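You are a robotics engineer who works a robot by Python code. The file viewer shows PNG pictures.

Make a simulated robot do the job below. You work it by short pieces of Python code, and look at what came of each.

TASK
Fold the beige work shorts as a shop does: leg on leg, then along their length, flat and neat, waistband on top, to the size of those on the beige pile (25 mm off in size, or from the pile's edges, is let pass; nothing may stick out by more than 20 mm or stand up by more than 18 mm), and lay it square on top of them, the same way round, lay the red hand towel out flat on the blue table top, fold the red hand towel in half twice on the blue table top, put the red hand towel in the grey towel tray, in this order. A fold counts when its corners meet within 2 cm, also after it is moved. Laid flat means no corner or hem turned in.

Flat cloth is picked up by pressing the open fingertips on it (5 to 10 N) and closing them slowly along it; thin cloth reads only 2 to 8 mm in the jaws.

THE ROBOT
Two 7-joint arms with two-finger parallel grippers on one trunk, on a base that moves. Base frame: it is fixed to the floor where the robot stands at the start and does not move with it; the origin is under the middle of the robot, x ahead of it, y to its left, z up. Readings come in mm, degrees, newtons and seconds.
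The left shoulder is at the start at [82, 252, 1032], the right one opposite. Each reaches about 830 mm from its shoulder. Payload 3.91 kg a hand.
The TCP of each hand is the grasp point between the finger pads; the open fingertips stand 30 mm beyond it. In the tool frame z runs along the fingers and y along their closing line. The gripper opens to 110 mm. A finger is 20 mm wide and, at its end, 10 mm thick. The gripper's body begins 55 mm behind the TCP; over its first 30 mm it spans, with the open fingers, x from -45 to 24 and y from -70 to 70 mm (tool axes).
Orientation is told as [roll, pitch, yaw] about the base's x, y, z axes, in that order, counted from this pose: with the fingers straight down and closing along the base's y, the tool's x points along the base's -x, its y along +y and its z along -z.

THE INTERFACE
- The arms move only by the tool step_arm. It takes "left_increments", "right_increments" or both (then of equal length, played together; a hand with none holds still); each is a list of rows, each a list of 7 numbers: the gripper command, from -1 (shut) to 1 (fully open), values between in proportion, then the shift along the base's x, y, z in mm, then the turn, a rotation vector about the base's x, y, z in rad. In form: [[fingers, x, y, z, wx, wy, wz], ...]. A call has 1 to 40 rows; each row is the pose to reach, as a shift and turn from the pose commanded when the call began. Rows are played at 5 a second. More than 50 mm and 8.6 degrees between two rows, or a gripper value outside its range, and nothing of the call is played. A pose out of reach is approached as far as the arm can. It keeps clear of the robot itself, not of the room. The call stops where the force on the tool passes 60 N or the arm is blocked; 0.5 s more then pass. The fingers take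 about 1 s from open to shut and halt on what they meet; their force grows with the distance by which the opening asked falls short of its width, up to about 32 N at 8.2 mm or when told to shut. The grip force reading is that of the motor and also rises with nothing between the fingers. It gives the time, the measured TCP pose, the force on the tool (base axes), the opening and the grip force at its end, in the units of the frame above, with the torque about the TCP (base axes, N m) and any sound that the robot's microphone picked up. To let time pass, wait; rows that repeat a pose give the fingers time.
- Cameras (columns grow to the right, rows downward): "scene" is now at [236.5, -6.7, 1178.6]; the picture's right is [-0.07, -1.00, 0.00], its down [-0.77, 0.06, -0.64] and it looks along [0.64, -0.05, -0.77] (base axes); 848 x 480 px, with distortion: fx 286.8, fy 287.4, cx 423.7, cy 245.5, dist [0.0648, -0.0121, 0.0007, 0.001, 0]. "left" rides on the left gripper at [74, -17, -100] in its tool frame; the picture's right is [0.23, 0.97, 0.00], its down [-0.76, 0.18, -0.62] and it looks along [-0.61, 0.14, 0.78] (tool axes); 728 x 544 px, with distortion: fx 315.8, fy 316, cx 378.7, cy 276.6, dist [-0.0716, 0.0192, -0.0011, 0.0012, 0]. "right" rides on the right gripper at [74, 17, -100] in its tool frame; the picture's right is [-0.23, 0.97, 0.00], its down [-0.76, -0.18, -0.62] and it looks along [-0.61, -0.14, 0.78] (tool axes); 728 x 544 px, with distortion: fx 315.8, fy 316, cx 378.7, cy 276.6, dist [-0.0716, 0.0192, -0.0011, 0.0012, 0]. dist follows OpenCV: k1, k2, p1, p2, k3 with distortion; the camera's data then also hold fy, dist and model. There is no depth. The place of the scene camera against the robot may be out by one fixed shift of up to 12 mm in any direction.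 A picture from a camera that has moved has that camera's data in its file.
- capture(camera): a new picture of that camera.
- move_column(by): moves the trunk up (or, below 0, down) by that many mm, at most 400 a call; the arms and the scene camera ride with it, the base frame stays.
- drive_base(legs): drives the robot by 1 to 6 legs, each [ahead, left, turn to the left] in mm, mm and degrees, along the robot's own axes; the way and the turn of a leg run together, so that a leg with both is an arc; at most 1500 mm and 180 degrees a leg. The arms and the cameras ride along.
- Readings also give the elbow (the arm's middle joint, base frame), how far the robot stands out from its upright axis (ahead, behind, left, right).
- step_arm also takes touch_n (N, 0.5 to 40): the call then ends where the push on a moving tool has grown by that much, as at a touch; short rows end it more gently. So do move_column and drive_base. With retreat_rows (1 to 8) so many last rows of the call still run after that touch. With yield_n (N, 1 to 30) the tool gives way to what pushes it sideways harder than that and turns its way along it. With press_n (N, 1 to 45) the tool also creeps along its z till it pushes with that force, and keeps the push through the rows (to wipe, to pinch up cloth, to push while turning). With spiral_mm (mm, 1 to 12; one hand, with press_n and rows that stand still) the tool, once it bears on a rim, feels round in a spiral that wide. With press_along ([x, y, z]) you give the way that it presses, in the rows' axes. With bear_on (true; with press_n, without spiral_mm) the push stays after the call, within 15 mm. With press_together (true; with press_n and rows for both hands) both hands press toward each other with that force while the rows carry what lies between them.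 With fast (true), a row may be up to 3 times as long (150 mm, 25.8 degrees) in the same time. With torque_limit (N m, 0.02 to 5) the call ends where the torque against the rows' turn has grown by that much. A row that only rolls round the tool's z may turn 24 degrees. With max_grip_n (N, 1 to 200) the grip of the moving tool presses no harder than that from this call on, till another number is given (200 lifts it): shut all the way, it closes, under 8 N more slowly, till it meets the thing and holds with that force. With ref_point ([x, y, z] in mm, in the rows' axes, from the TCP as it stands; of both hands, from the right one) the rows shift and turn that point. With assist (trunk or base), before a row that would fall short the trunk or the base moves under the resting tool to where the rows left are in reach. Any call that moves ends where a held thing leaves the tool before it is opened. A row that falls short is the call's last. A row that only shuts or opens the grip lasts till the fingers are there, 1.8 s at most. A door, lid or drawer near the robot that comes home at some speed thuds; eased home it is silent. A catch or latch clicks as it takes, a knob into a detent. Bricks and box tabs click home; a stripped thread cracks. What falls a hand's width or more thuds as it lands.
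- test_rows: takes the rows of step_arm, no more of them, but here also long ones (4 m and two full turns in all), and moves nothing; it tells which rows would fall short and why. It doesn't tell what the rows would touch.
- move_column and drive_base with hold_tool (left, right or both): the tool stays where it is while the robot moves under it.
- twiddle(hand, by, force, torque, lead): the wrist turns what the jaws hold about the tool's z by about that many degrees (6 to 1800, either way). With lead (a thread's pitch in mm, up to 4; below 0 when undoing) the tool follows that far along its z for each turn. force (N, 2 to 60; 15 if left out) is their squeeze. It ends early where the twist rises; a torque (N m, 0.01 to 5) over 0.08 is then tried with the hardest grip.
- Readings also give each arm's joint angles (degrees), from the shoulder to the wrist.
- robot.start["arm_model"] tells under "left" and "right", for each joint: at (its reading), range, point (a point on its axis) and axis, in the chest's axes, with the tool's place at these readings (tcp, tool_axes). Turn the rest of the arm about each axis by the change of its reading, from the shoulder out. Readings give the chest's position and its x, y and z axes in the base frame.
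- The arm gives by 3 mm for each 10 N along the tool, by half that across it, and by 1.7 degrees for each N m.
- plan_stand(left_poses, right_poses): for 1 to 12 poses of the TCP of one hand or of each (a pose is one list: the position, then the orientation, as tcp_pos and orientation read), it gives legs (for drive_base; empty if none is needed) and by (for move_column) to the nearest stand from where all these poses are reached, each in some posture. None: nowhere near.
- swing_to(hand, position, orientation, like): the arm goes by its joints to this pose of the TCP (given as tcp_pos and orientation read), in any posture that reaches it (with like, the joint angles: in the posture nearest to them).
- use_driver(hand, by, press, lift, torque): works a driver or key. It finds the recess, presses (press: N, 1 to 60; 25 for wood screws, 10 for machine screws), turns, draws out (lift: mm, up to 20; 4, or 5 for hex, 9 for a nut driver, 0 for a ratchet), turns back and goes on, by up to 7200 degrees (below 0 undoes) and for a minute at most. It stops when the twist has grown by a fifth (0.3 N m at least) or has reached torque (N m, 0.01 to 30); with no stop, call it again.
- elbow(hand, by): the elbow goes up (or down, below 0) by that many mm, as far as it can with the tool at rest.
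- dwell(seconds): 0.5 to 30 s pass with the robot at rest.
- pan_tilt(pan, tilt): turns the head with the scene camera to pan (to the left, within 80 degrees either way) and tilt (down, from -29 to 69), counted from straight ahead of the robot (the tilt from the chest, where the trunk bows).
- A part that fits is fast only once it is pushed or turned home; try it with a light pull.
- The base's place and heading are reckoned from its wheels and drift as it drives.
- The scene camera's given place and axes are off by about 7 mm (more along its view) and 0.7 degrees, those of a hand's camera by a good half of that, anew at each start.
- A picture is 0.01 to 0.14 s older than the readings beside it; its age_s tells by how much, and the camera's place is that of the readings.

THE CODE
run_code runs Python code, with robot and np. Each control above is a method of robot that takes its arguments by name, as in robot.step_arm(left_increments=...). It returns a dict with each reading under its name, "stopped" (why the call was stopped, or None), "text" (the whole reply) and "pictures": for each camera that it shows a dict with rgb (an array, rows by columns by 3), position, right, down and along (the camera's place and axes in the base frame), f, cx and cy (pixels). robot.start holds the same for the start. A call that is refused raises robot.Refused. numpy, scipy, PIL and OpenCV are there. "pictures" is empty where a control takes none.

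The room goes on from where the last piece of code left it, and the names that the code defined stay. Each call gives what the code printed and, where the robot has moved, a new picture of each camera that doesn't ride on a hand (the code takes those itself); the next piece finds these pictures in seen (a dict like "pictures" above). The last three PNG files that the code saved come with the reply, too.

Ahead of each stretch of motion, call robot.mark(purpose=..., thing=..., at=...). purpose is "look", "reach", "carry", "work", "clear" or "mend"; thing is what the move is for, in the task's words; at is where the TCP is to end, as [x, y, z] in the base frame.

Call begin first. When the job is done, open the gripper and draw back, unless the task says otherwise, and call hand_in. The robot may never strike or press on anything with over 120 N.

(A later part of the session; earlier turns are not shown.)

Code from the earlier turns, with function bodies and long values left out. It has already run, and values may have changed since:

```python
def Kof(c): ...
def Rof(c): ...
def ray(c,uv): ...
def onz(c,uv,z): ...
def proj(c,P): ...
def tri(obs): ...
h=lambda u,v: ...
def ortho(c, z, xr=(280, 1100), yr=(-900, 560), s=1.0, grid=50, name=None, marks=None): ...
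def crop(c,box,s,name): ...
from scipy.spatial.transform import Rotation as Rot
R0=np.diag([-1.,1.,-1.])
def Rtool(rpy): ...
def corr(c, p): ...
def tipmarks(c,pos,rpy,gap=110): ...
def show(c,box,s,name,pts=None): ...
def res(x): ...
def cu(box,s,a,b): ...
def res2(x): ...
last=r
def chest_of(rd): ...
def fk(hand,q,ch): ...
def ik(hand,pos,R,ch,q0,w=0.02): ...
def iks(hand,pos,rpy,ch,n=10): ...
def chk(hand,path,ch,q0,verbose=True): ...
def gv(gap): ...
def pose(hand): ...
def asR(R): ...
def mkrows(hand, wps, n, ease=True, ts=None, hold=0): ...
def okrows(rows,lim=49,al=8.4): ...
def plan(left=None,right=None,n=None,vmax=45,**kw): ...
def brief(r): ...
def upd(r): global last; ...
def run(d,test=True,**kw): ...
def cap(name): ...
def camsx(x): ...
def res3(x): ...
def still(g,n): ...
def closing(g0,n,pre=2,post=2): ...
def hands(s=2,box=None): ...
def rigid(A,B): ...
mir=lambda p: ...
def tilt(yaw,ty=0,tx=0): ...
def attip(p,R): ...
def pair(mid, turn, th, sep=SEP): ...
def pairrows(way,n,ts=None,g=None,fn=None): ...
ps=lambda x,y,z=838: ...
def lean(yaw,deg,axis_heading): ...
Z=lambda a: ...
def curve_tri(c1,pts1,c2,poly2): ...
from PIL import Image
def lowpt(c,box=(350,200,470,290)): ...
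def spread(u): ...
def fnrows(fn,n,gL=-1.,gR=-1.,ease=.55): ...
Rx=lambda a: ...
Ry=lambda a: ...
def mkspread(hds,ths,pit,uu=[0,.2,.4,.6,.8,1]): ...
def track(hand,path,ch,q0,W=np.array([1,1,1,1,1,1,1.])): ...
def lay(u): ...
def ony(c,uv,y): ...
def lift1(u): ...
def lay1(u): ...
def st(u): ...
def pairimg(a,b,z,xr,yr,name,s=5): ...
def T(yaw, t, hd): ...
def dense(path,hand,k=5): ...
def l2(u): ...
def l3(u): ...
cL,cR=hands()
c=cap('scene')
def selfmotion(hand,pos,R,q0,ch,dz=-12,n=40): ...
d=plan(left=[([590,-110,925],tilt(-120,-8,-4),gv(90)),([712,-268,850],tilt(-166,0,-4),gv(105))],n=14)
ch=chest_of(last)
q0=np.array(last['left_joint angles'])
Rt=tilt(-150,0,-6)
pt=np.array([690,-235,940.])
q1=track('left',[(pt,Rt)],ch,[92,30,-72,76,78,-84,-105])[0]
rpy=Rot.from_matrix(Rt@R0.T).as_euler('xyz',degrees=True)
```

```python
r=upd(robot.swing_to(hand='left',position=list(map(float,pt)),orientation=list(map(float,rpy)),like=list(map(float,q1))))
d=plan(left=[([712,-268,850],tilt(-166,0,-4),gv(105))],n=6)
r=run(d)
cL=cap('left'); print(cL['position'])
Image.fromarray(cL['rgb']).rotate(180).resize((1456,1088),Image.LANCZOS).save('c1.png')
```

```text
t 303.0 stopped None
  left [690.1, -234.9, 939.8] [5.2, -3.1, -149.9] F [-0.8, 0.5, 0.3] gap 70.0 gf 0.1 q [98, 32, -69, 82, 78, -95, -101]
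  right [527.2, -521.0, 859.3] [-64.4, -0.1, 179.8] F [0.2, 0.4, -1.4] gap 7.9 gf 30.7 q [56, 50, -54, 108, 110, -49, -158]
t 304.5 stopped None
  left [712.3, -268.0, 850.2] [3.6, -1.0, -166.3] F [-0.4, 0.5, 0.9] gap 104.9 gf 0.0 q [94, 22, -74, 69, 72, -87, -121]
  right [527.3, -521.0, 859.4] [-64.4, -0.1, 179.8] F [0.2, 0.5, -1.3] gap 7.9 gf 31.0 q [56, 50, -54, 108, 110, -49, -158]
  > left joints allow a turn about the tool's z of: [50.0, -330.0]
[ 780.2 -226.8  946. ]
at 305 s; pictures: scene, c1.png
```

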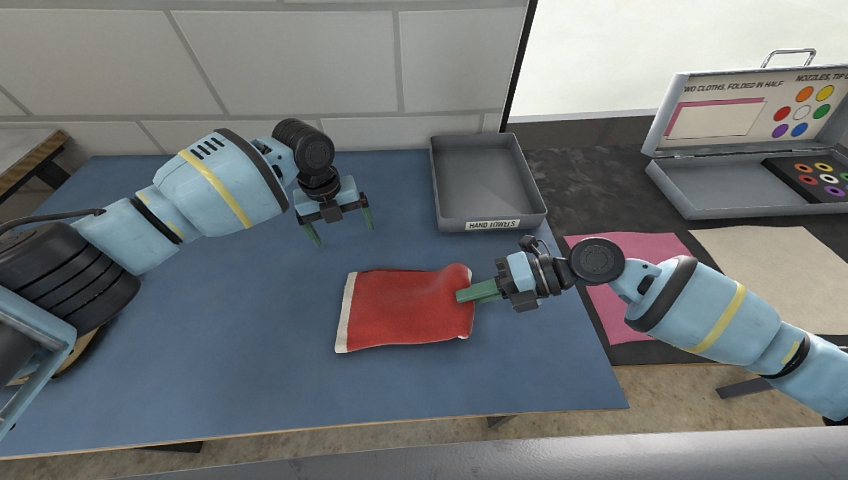

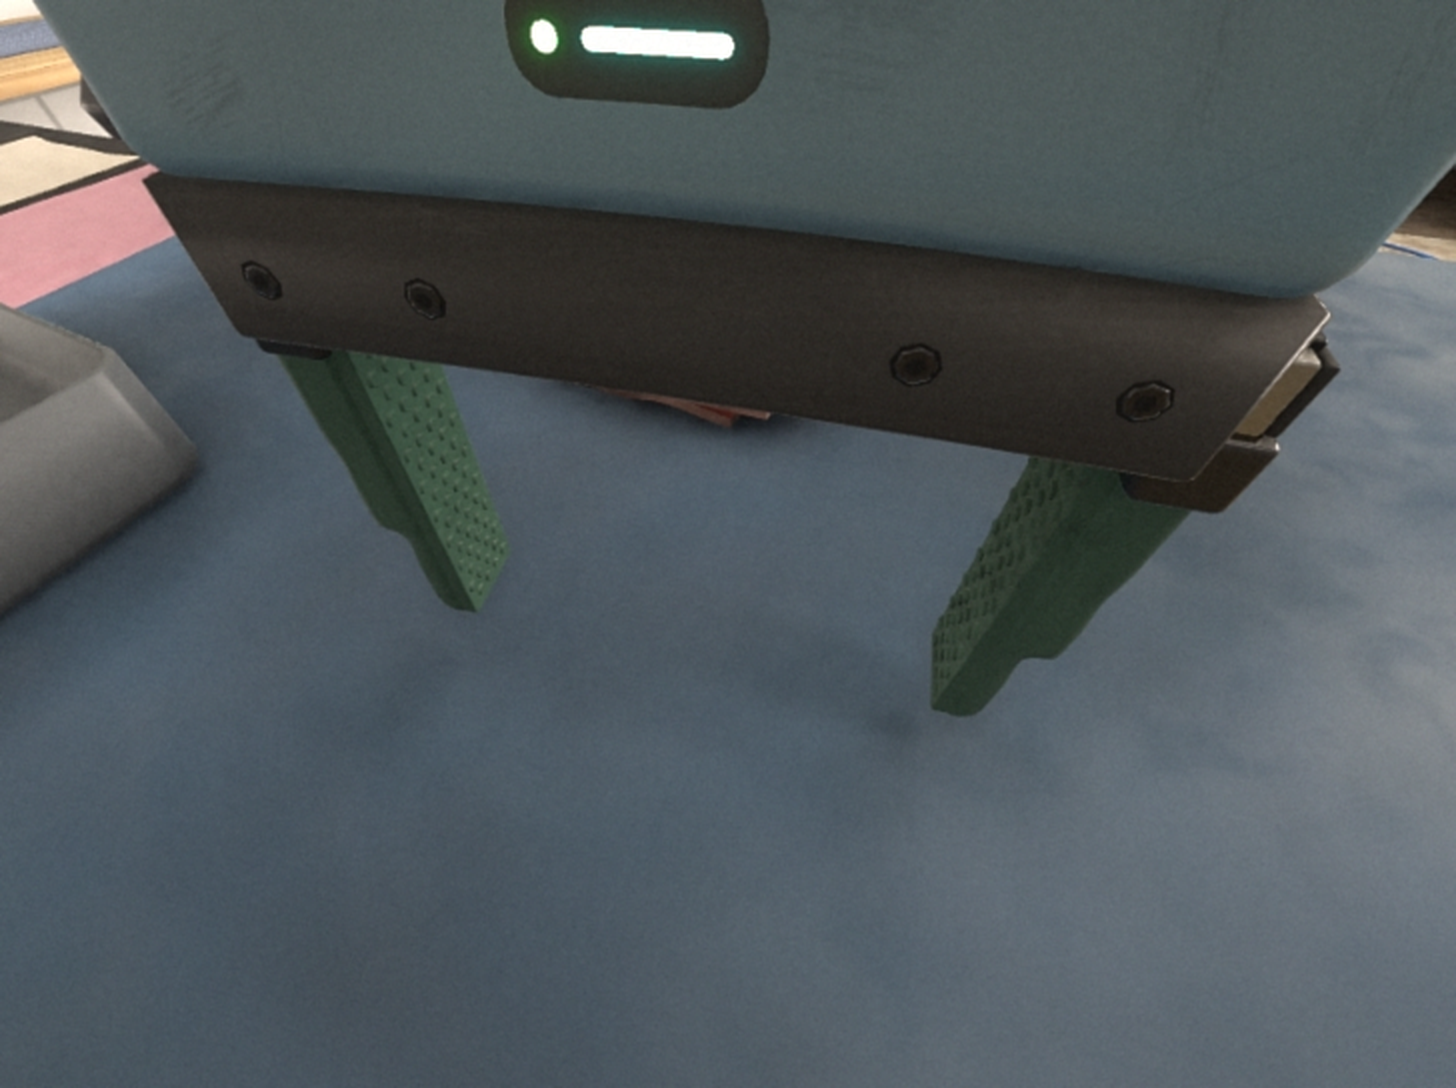

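```python
d=plan(left=[([668,-290,854],tilt(-172,0,-2),gv(105))],n=3)
r=run(d)
cL=cap('left'); print(cL['position'])
Image.fromarray(cL['rgb']).rotate(180).crop((150,160,520,360)).resize((1480,800),Image.LANCZOS).save('c1.png')
ortho(cL,806,(560,680),(-460,-240),6,10,'o.png');
```

```text
t 305.6 stopped None
  left [667.6, -289.8, 853.8] [2.1, -0.2, -172.0] F [-0.3, 0.1, 0.2] gap 104.9 gf 0.0 q [93, 25, -77, 82, 72, -89, -116]
  right [527.5, -521.1, 859.7] [-64.4, -0.1, 179.8] F [0.3, 0.5, -1.2] gap 7.9 gf 31.1 q [56, 50, -54, 108, 110, -49, -158]
  > left joints allow a turn about the tool's z of: [50.0, -310.0]
[ 738.3 -258.3  951.2]
at 306 s; pictures: scene, c1.png, o.png
```

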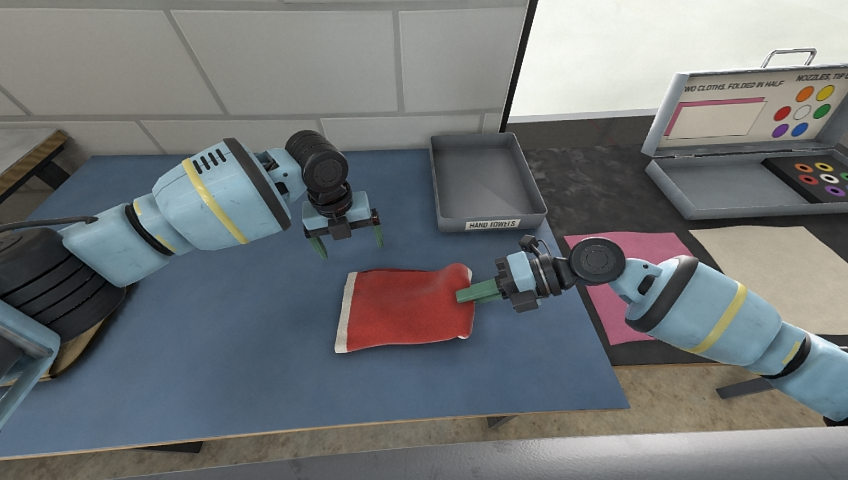

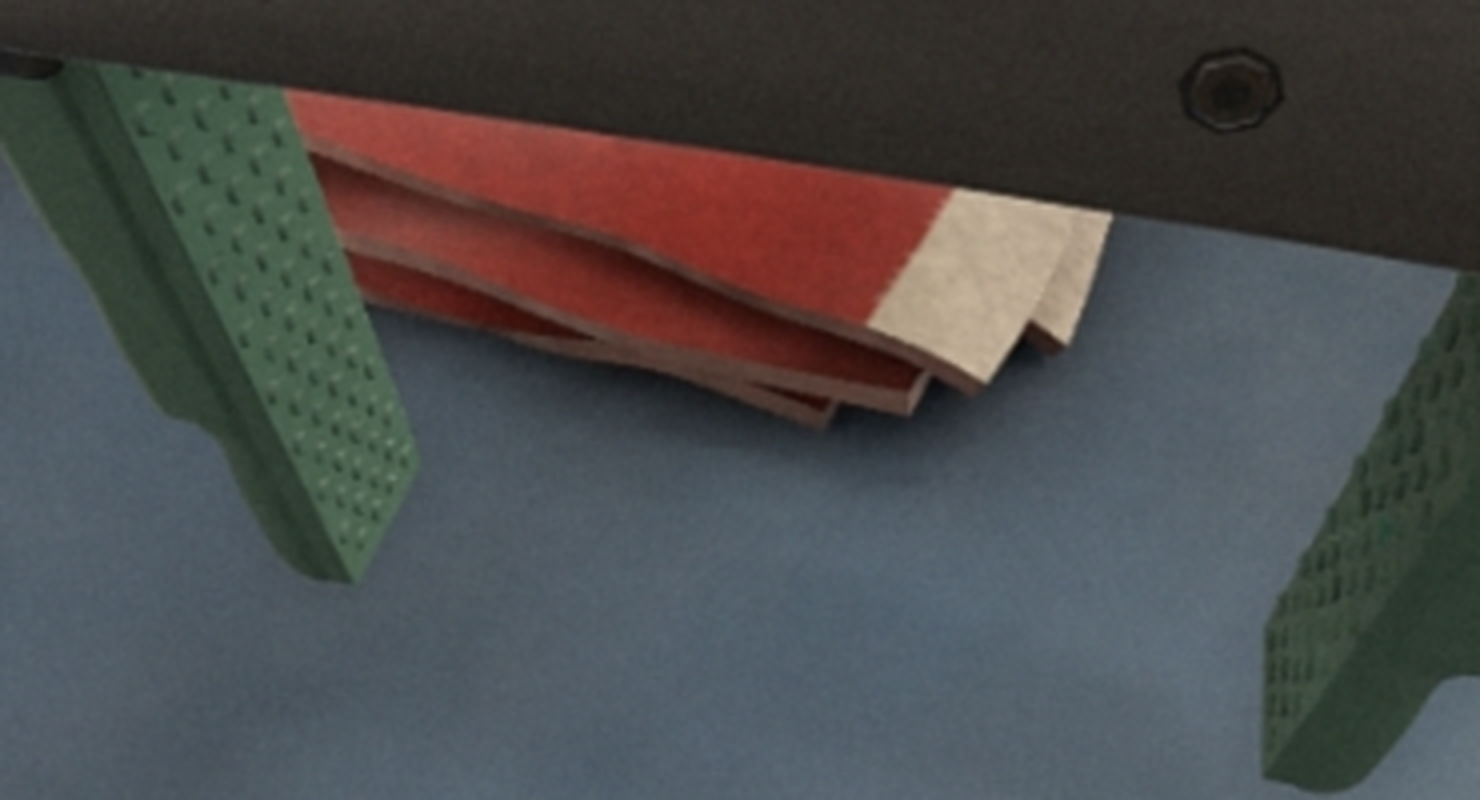

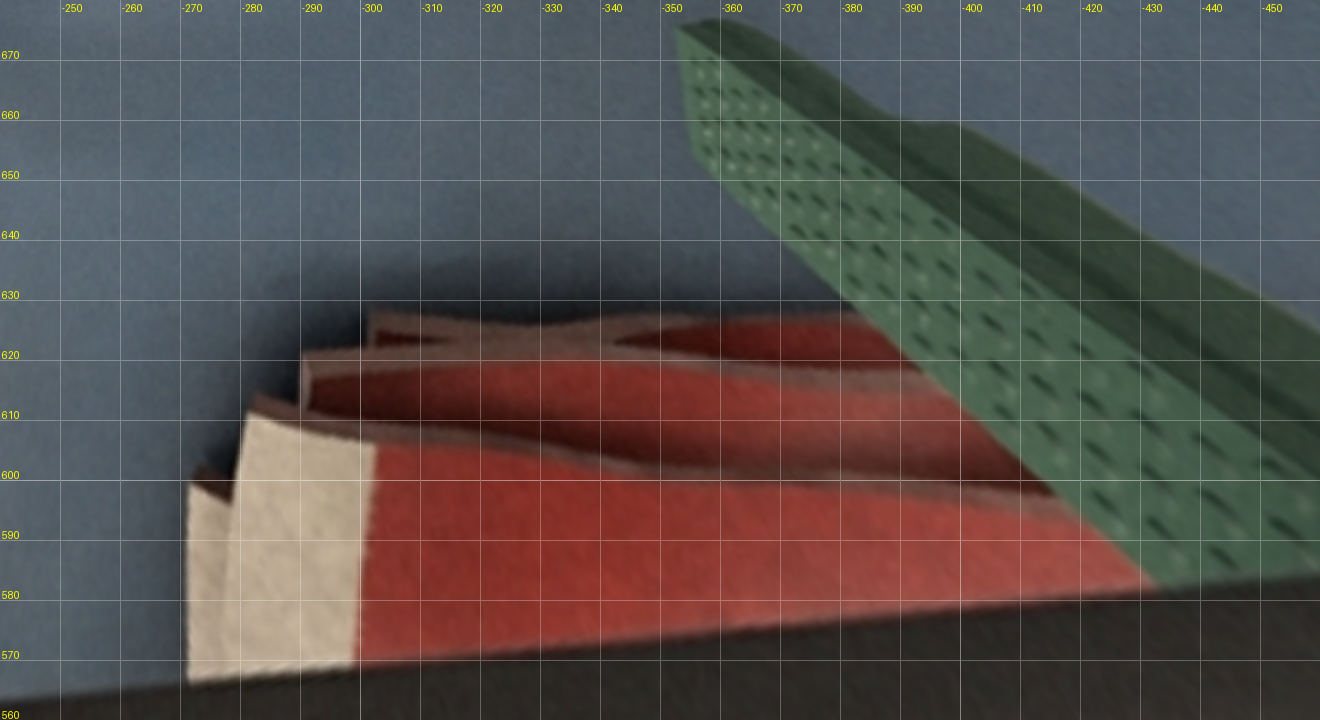

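```python
robot.mark(purpose='mend',thing='red hand towel (even out the white corners)',at=[537,-268,835])
d=plan(left=[([640,-262,868],tilt(-146),gv(98)),([580,-252,866],tilt(-110),gv(92)),([537,-264,850],tilt(-87,2.2),gv(90))],n=14)
r=run(d)
cL=cap('left'); print(cL['position'])
Image.fromarray(cL['rgb']).crop((150,100,600,330)).resize((1350,690),Image.LANCZOS).save('c1.png')
ortho(cL,806,(440,640),(-330,-230),5.5,10,'o.png');
```

```text
t 308.8 stopped None
  left [536.7, -264.2, 850.1] [-2.0, 0.3, -87.1] F [-0.6, 0.3, 0.2] gap 92.0 gf 0.0 q [80, 36, -70, 113, 66, -100, -16]
  right [527.5, -521.2, 859.6] [-64.4, -0.1, 179.8] F [0.5, 0.4, -1.3] gap 7.9 gf 30.5 q [56, 50, -54, 108, 110, -49, -158]
  > left joints allow a turn about the tool's z of: [160.0, -190.0]
[ 519.4 -190.8  949.4]
at 309 s; pictures: scene, c1.png, o.png
```

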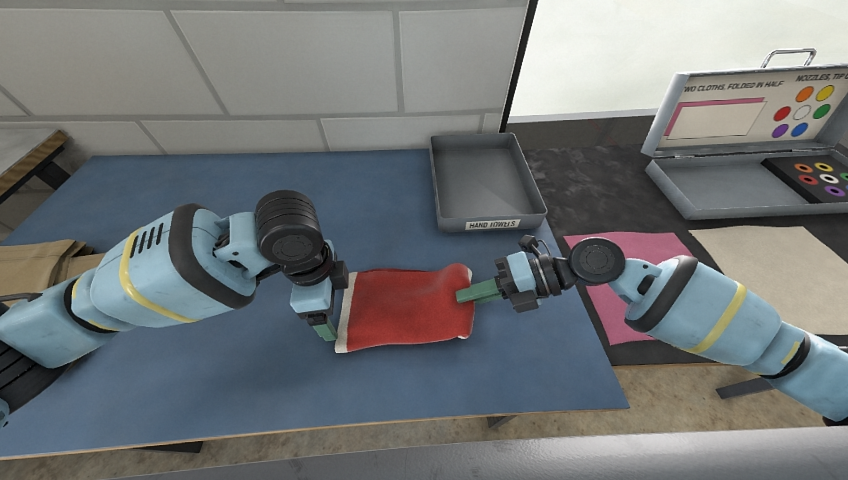

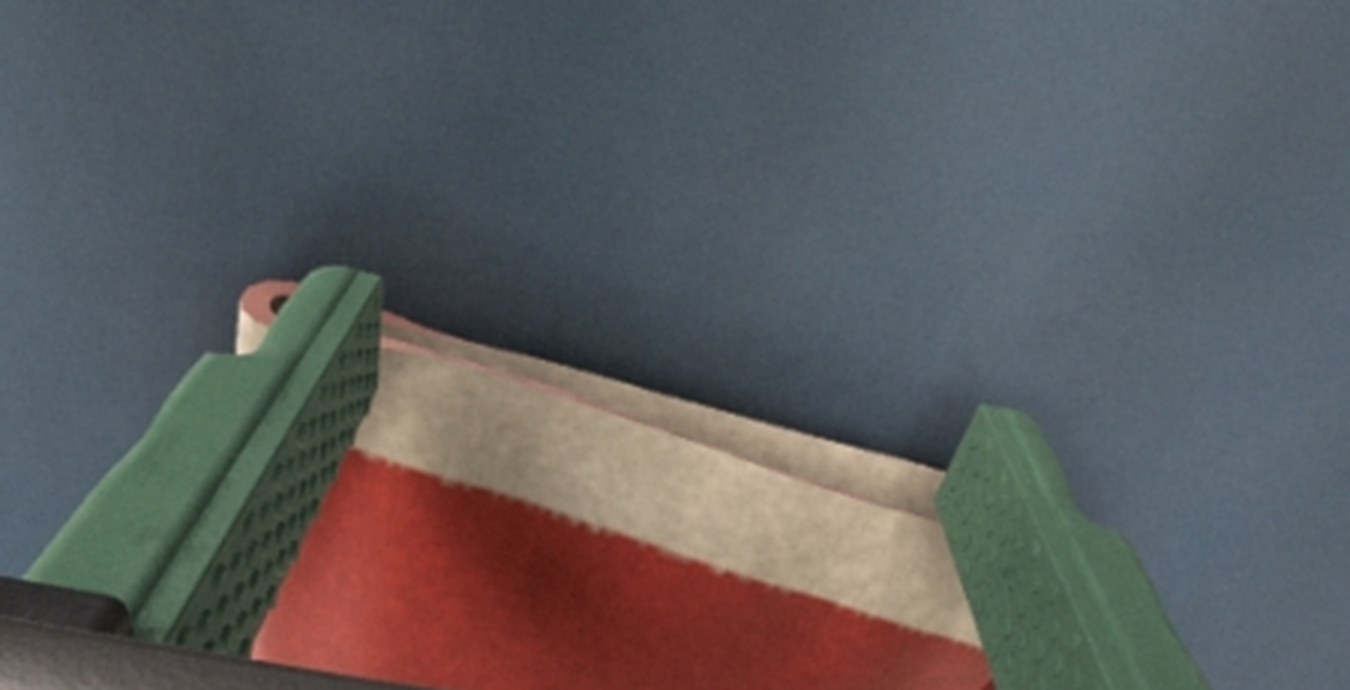

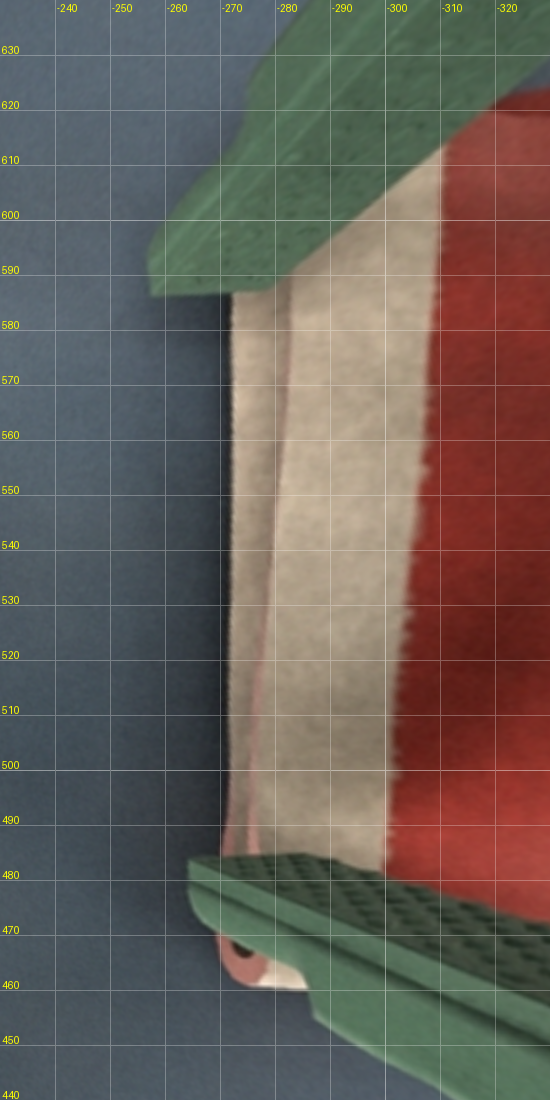

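```python
m0=np.array(last['left_moment']); f0=np.array(last['left_contact_force'])
d=plan(left=[([538,-269,838],tilt(-87,2.2),gv(92))],n=2)
r=run(d)
r=run({'left_increments':still(gv(92),5)},test=False,press_n=6)
print(np.array(last['left_moment'])-m0,np.array(last['left_contact_force'])-f0)
cL=cap('left')
Image.fromarray(cL['rgb']).crop((150,100,600,330)).resize((1350,690),Image.LANCZOS).save('c1.png')
ortho(cL,806,(440,640),(-330,-230),5.5,10,'o.png');
```

```text
t 309.6 stopped None
  left [538.1, -268.6, 838.4] [-2.0, 0.3, -87.1] F [-0.5, 0.6, 0.2] gap 92.0 gf 0.0 q [79, 35, -70, 112, 64, -99, -16]
  right [527.5, -521.2, 859.6] [-64.4, -0.1, 179.8] F [0.5, 0.5, -1.2] gap 7.9 gf 30.7 q [56, 50, -54, 108, 110, -49, -158]
  > left joints allow a turn about the tool's z of: [160.0, -200.0]
t 310.8 stopped None
  left [538.4, -268.8, 833.4] [-2.0, 0.1, -87.1] F [-0.1, 0.5, 5.2] gap 91.8 gf 0.1 q [79, 35, -71, 111, 64, -98, -16]
  right [527.3, -521.2, 859.5] [-64.4, -0.1, 179.8] F [0.5, 0.5, -1.3] gap 7.9 gf 30.5 q [56, 50, -54, 108, 110, -49, -158]
  > left joints allow a turn about the tool's z of: [160.0, -200.0]
[-0.   0.1  0. ] [0.5 0.2 5. ]
at 311 s; pictures: scene, c1.png, o.png
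```

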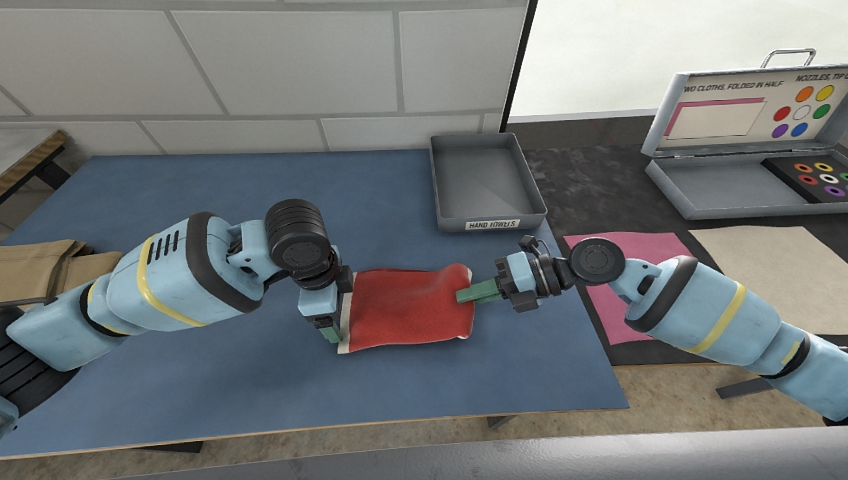

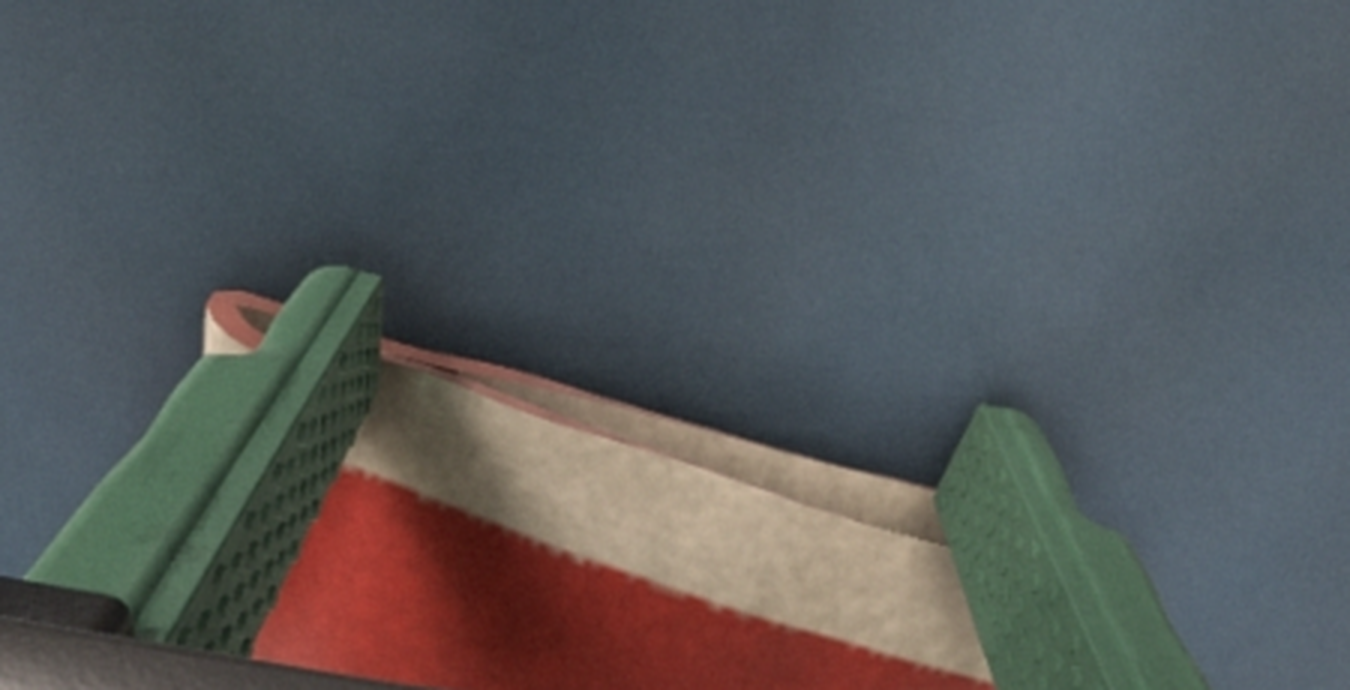

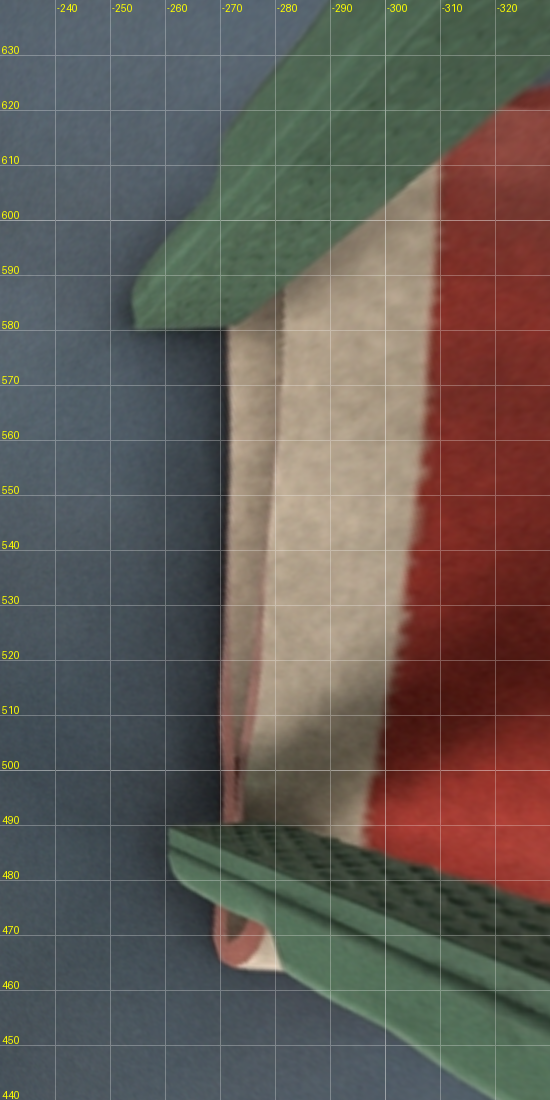

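```python
print(last['left_moment'],m0)
w=np.radians(0.9); ax=Z(3)@np.array([1.,0,0])
rows=[[gv(92),0,0,0,0,w/2,0],[gv(92),0,0,0,0,w,0]]+[[gv(92+16*k/4),*map(float,-ax*8*k/4),0,w,0] for k in range(1,5)]
rows+=[rows[-1]]
r=run({'left_increments':rows},test=False,press_n=6)
print(np.round(np.array(last['left_moment'])-m0,3).tolist(),np.array(last['left_contact_force'])-f0)
cL=cap('left')
Image.fromarray(cL['rgb']).crop((150,100,600,330)).resize((1350,690),Image.LANCZOS).save('c1.png')
ortho(cL,806,(440,640),(-330,-230),5.5,10,'o.png');
```

```text
[-0.06, 0.0, 0.03] [-0.  -0.1  0. ]
t 312.6 stopped None
  left [531.6, -269.0, 834.1] [-2.8, -0.2, -87.0] F [0.9, -0.5, 4.9] gap 107.8 gf 0.2 q [78, 35, -70, 112, 65, -98, -16]
  right [527.4, -521.3, 859.5] [-64.4, -0.1, 179.8] F [0.5, 0.4, -1.2] gap 7.9 gf 30.9 q [56, 50, -54, 108, 110, -49, -158]
  > left joints allow a turn about the tool's z of: [160.0, -200.0]
[-0.07, -0.18, -0.01] [ 1.5 -0.8  4.7]
at 313 s; pictures: scene, c1.png, o.png
```

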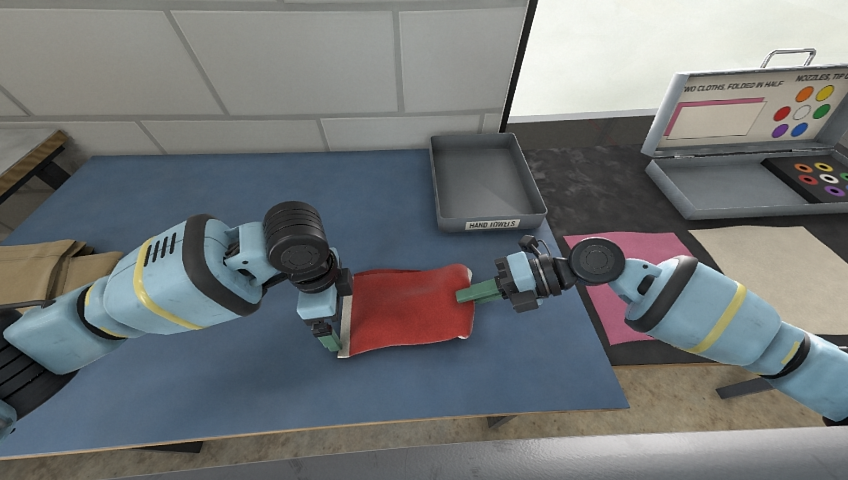

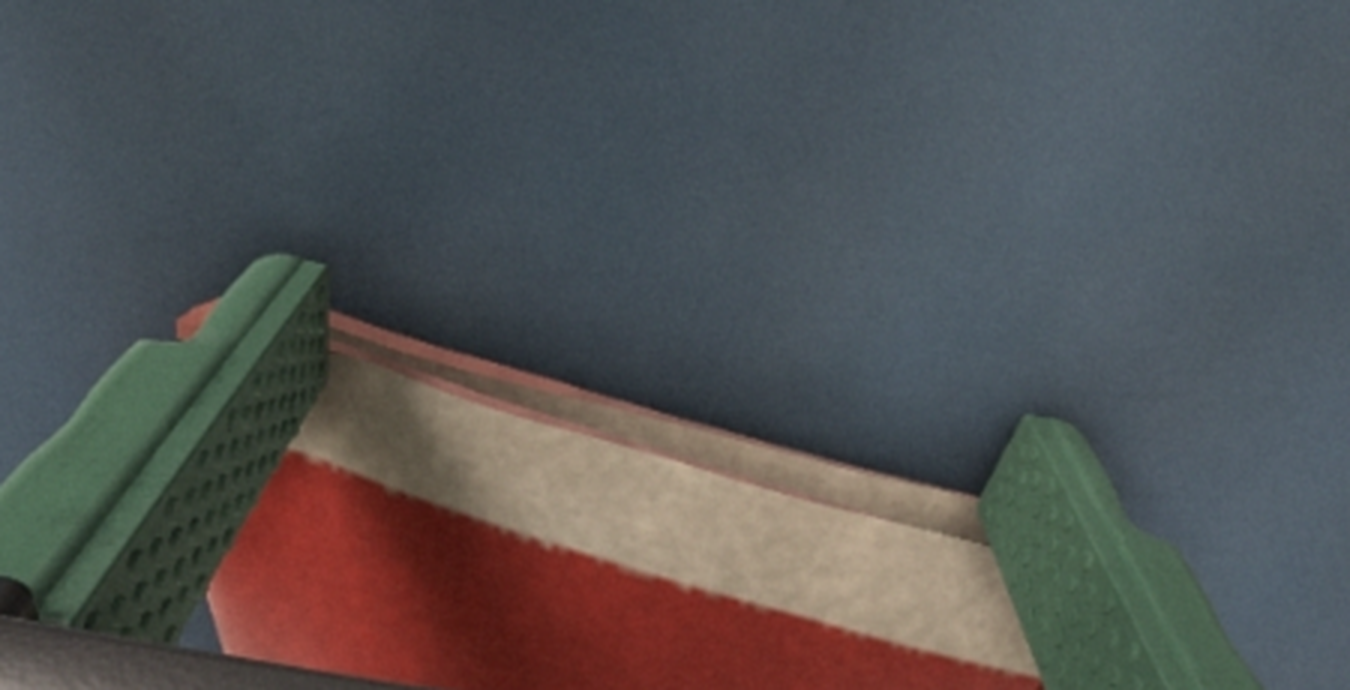

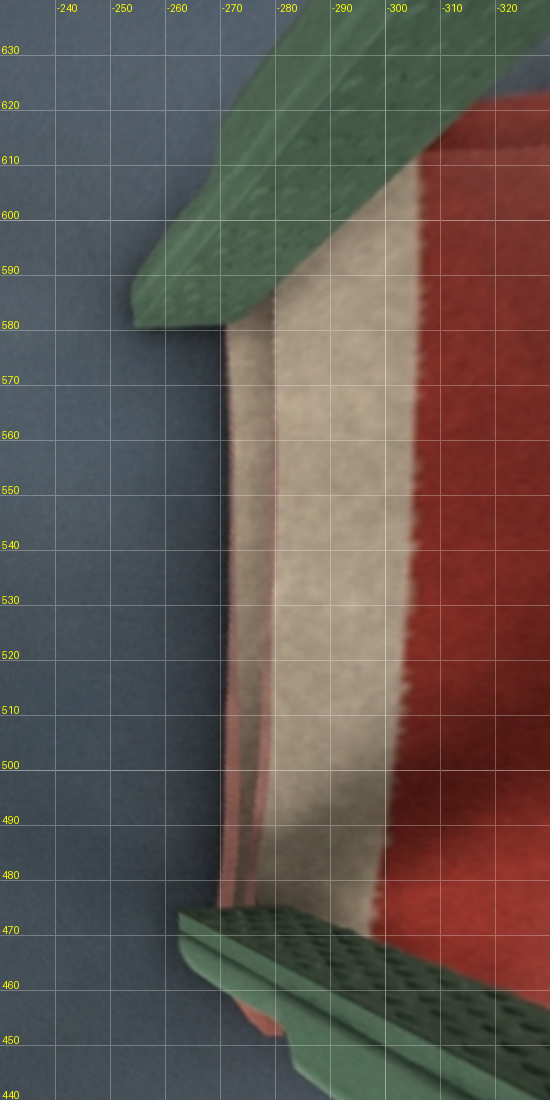

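```python
w=np.radians(2.2); g=gv(108)
rows=[[g,1.1,0,2.2,0,w,0]]+[[g,1.1+17*k/4,0,2.2,0,w,0] for k in range(1,5)]; rows+=[rows[-1]]
r=run({'left_increments':rows},test=False,press_n=3.5)
pL,RL_=pose('left')
d=plan(left=[(pL+[0,4,18],None,gv(100)),([580,-262,872],tilt(-104,2),gv(80)),([622,-278,866],tilt(-135),gv(70)),([650,-296,858],tilt(-168),gv(70))],n=14,ts=[1,3,5,7])
r=run(d)
cL=cap('left'); print(cL['position'])
Image.fromarray(cL['rgb']).rotate(180).crop((150,160,520,360)).resize((1480,800),Image.LANCZOS).save('c1.png')
ortho(cL,806,(560,680),(-460,-240),6,10,'o.png');
c=cap('scene'); ortho(c,812,(400,660),(-580,-200),3.5,25,'s.png');
```

```text
t 314.3 stopped None
  left [548.3, -269.1, 836.1] [-5.0, 0.0, -87.1] F [-2.0, 1.1, 5.1] gap 107.5 gf 0.0 q [80, 34, -70, 107, 67, -99, -19]
  right [527.2, -521.2, 859.8] [-64.4, 0.0, 179.8] F [0.5, 0.5, -1.3] gap 7.9 gf 30.4 q [56, 50, -54, 108, 110, -49, -158]
  > left joints allow a turn about the tool's z of: [150.0, -200.0]
Traceback (most recent call last):
  File "code132", line 5, in <module>
    d=plan(left=[(pL+[0,4,18],None,gv(100)),([580,-262,872],tilt(-104,2),gv(80)),([622,-278,866],tilt(-135),gv(70)),([650,-296,858],tilt(-168),gv(70))],n=14,ts=[1,3,5,7])
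  File "code12", line 34, in plan
    raise Exception('too long')
Exception: too long
at 314 s; pictures: scene
```

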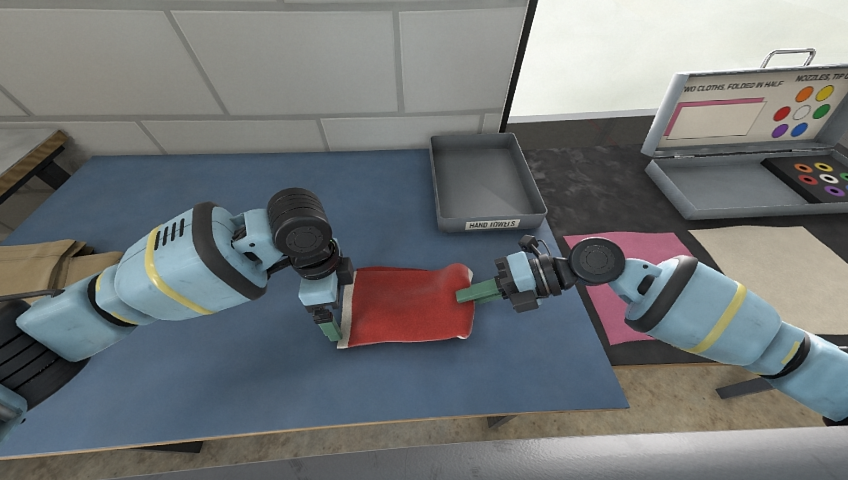

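```python
d=plan(left=[(pL+[0,4,18],None,gv(100)),([580,-262,872],tilt(-104,2),gv(80)),([622,-278,866],tilt(-135),gv(70)),([655,-296,858],tilt(-168),gv(70))])
r=run(d)
cL=cap('left'); print(cL['position'])
Image.fromarray(cL['rgb']).rotate(180).crop((150,160,520,360)).resize((1480,800),Image.LANCZOS).save('c1.png')
ortho(cL,806,(560,680),(-460,-240),6,10,'o.png');
c=cap('scene'); ortho(c,812,(400,660),(-580,-200),3.5,25,'s.png');
```

```text
t 317.1 stopped None
  left [655.0, -295.5, 856.2] [-0.1, 0.2, -167.8] F [-0.7, 0.4, 0.1] gap 71.5 gf 0.0 q [93, 24, -78, 84, 70, -91, -109]
  right [527.6, -521.3, 859.5] [-64.4, -0.1, 179.8] F [0.5, 0.4, -1.3] gap 7.9 gf 31.0 q [56, 50, -54, 108, 110, -49, -158]
  > left joints allow a turn about the tool's z of: [60.0, -300.0]
[ 723.4 -262.9  954.7]
at 317 s; pictures: scene, c1.png, o.png, s.png
```

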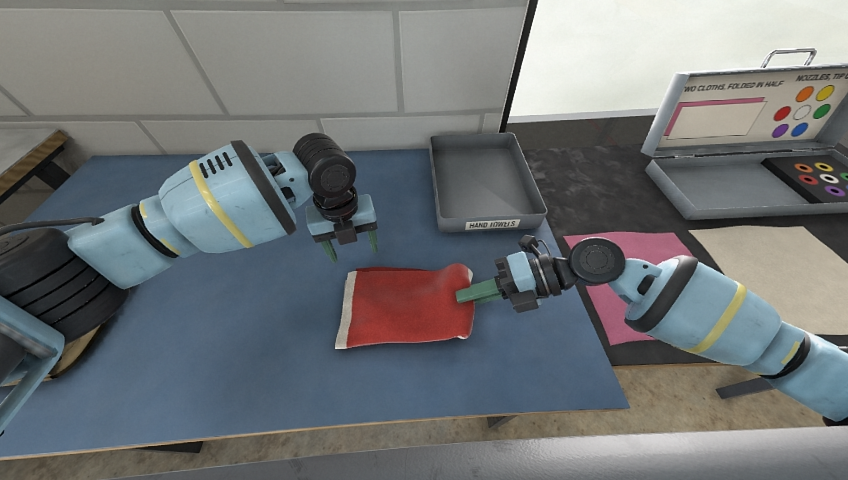

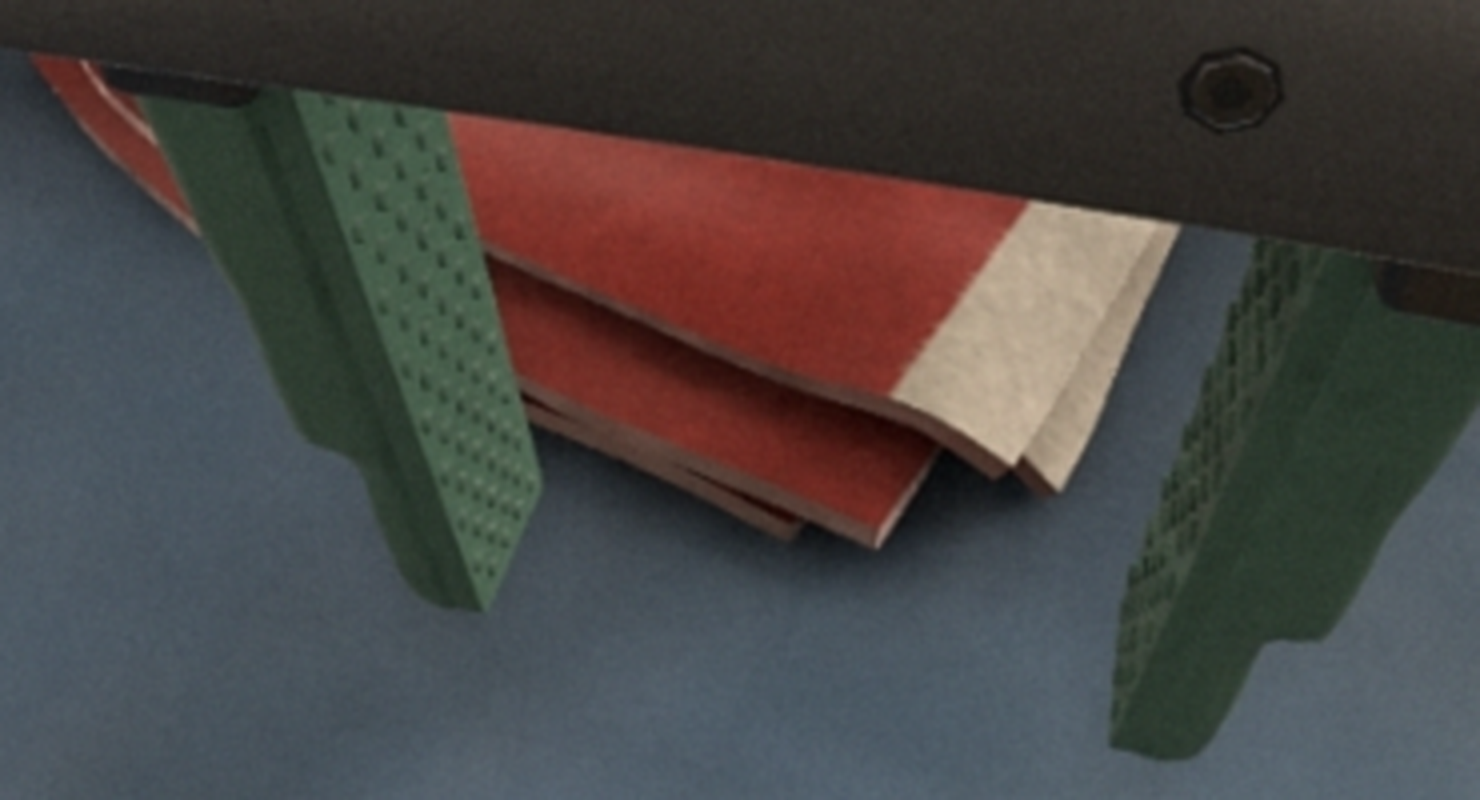

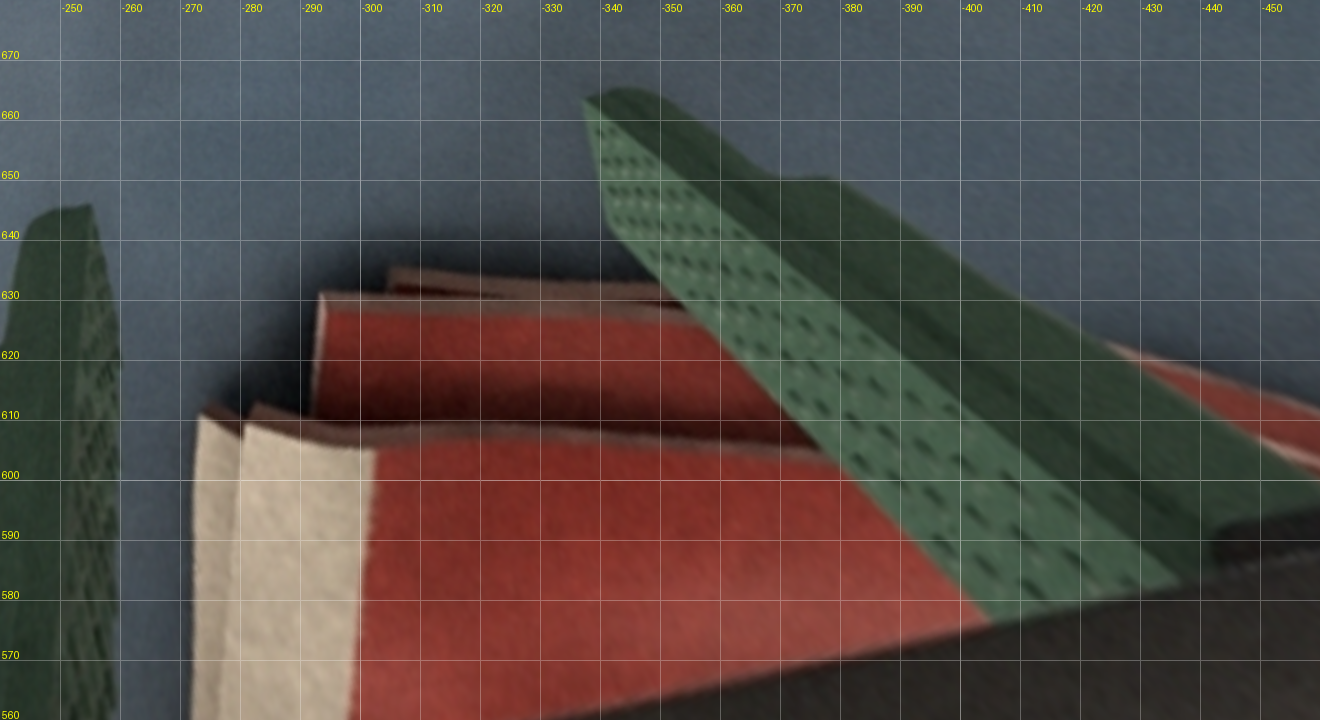

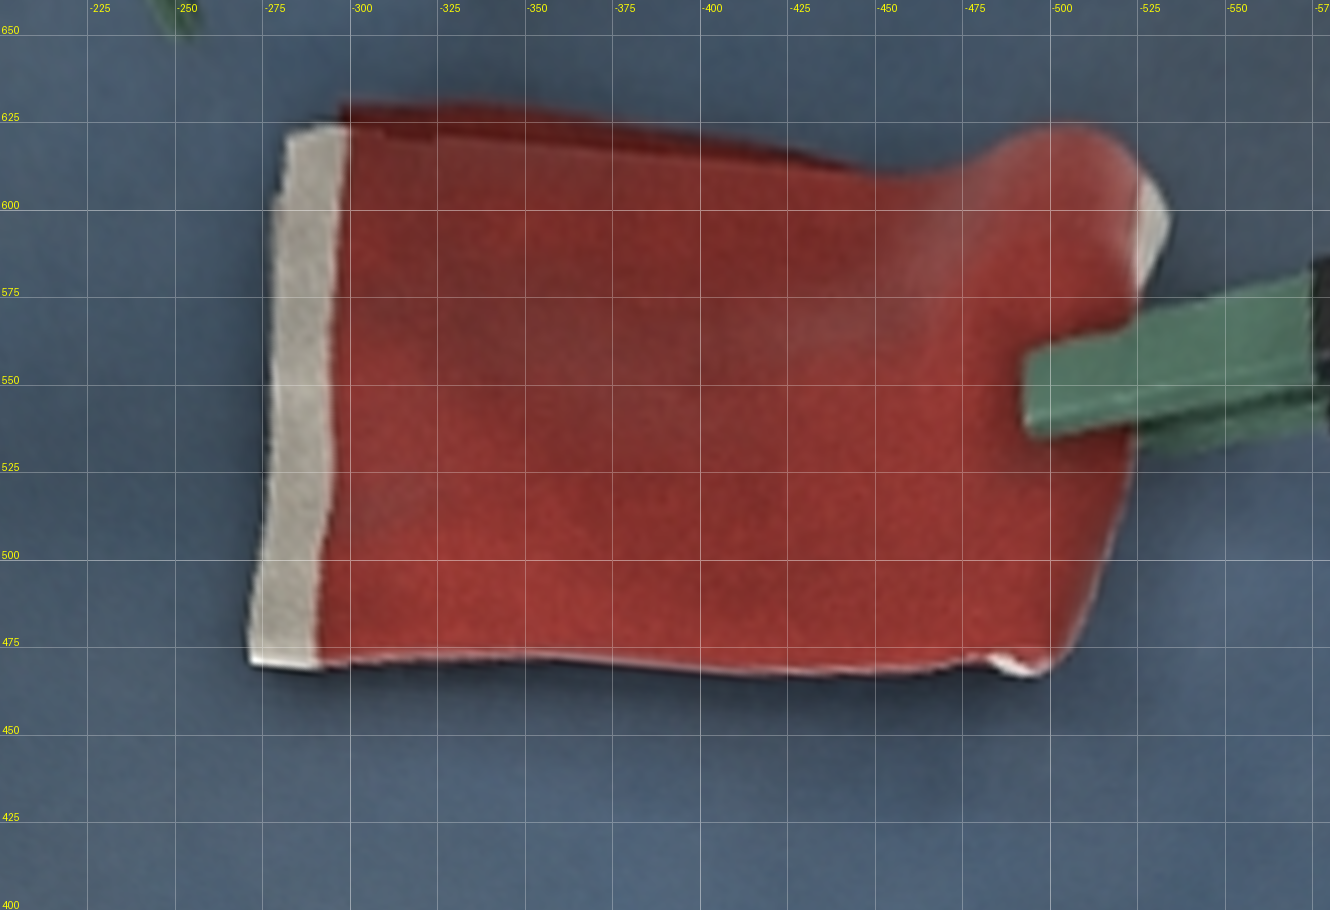

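```python
def two(W,Rr,z,lift=0.):
    W=np.array(W,float);Rr=np.array(Rr,float); v=Rr-W; hd=np.degrees(np.arctan2(v[1],v[0])); s=np.linalg.norm(v)
    a=np.degrees(np.arctan2(lift,s)); R=lean(hd-90,a,hd+90)   # W side raised by lift
    mid=np.r_[(W+Rr)/2,z+lift/2]
    return attip(mid,R),R,np.hypot(s,lift)-10
p,R,gp=two((592,-275),(632,-335),812); print(p,gp,R[:,1])
robot.mark(purpose='mend',thing='red hand towel (line up the two halves)',at=list(map(float,p)))
d=plan(left=[(p+[6,0,14],R,gv(gp)),(p,R,gv(gp))],n=6)
r=run(d); m0=np.array(last['left_moment']); f0=np.array(last['left_contact_force'])
r=run({'left_increments':still(gv(gp),5)},test=False,press_n=6)
print(np.round(np.array(last['left_moment'])-m0,3).tolist(),np.array(last['left_contact_force'])-f0)
cL=cap('left')
Image.fromarray(cL['rgb']).rotate(180).crop((150,160,520,400)).resize((1480,960),Image.LANCZOS).save('c1.png')
ortho(cL,806,(540,660),(-460,-240),6,10,'o.png');
```

```text
[ 612. -305.  842.] 62.111025509279784 [ 0.6 -0.8  0. ]
t 318.7 stopped None
  left [612.4, -304.8, 842.6] [0.0, 0.1, -146.3] F [-0.5, 0.3, 0.1] gap 63.5 gf 0.0 q [88, 26, -76, 94, 67, -93, -81]
  right [527.5, -521.1, 859.5] [-64.4, -0.1, 179.8] F [0.6, 0.5, -1.3] gap 7.9 gf 30.5 q [56, 50, -54, 108, 110, -49, -158]
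  > left joints allow a turn about the tool's z of: [90.0, -270.0]
t 320.1 stopped None
  left [612.4, -305.6, 835.3] [-0.2, -0.2, -146.4] F [-0.7, 0.8, 4.9] gap 60.5 gf 0.0 q [88, 26, -76, 93, 66, -93, -81]
  right [527.3, -521.2, 859.5] [-64.4, -0.1, 179.8] F [0.6, 0.5, -1.3] gap 7.9 gf 31.1 q [56, 50, -54, 108, 110, -49, -158]
  > left joints allow a turn about the tool's z of: [90.0, -270.0]
[-0.07, 0.05, 0.0] [-0.2  0.5  4.8]
at 320 s; pictures: scene, c1.png, o.png
```

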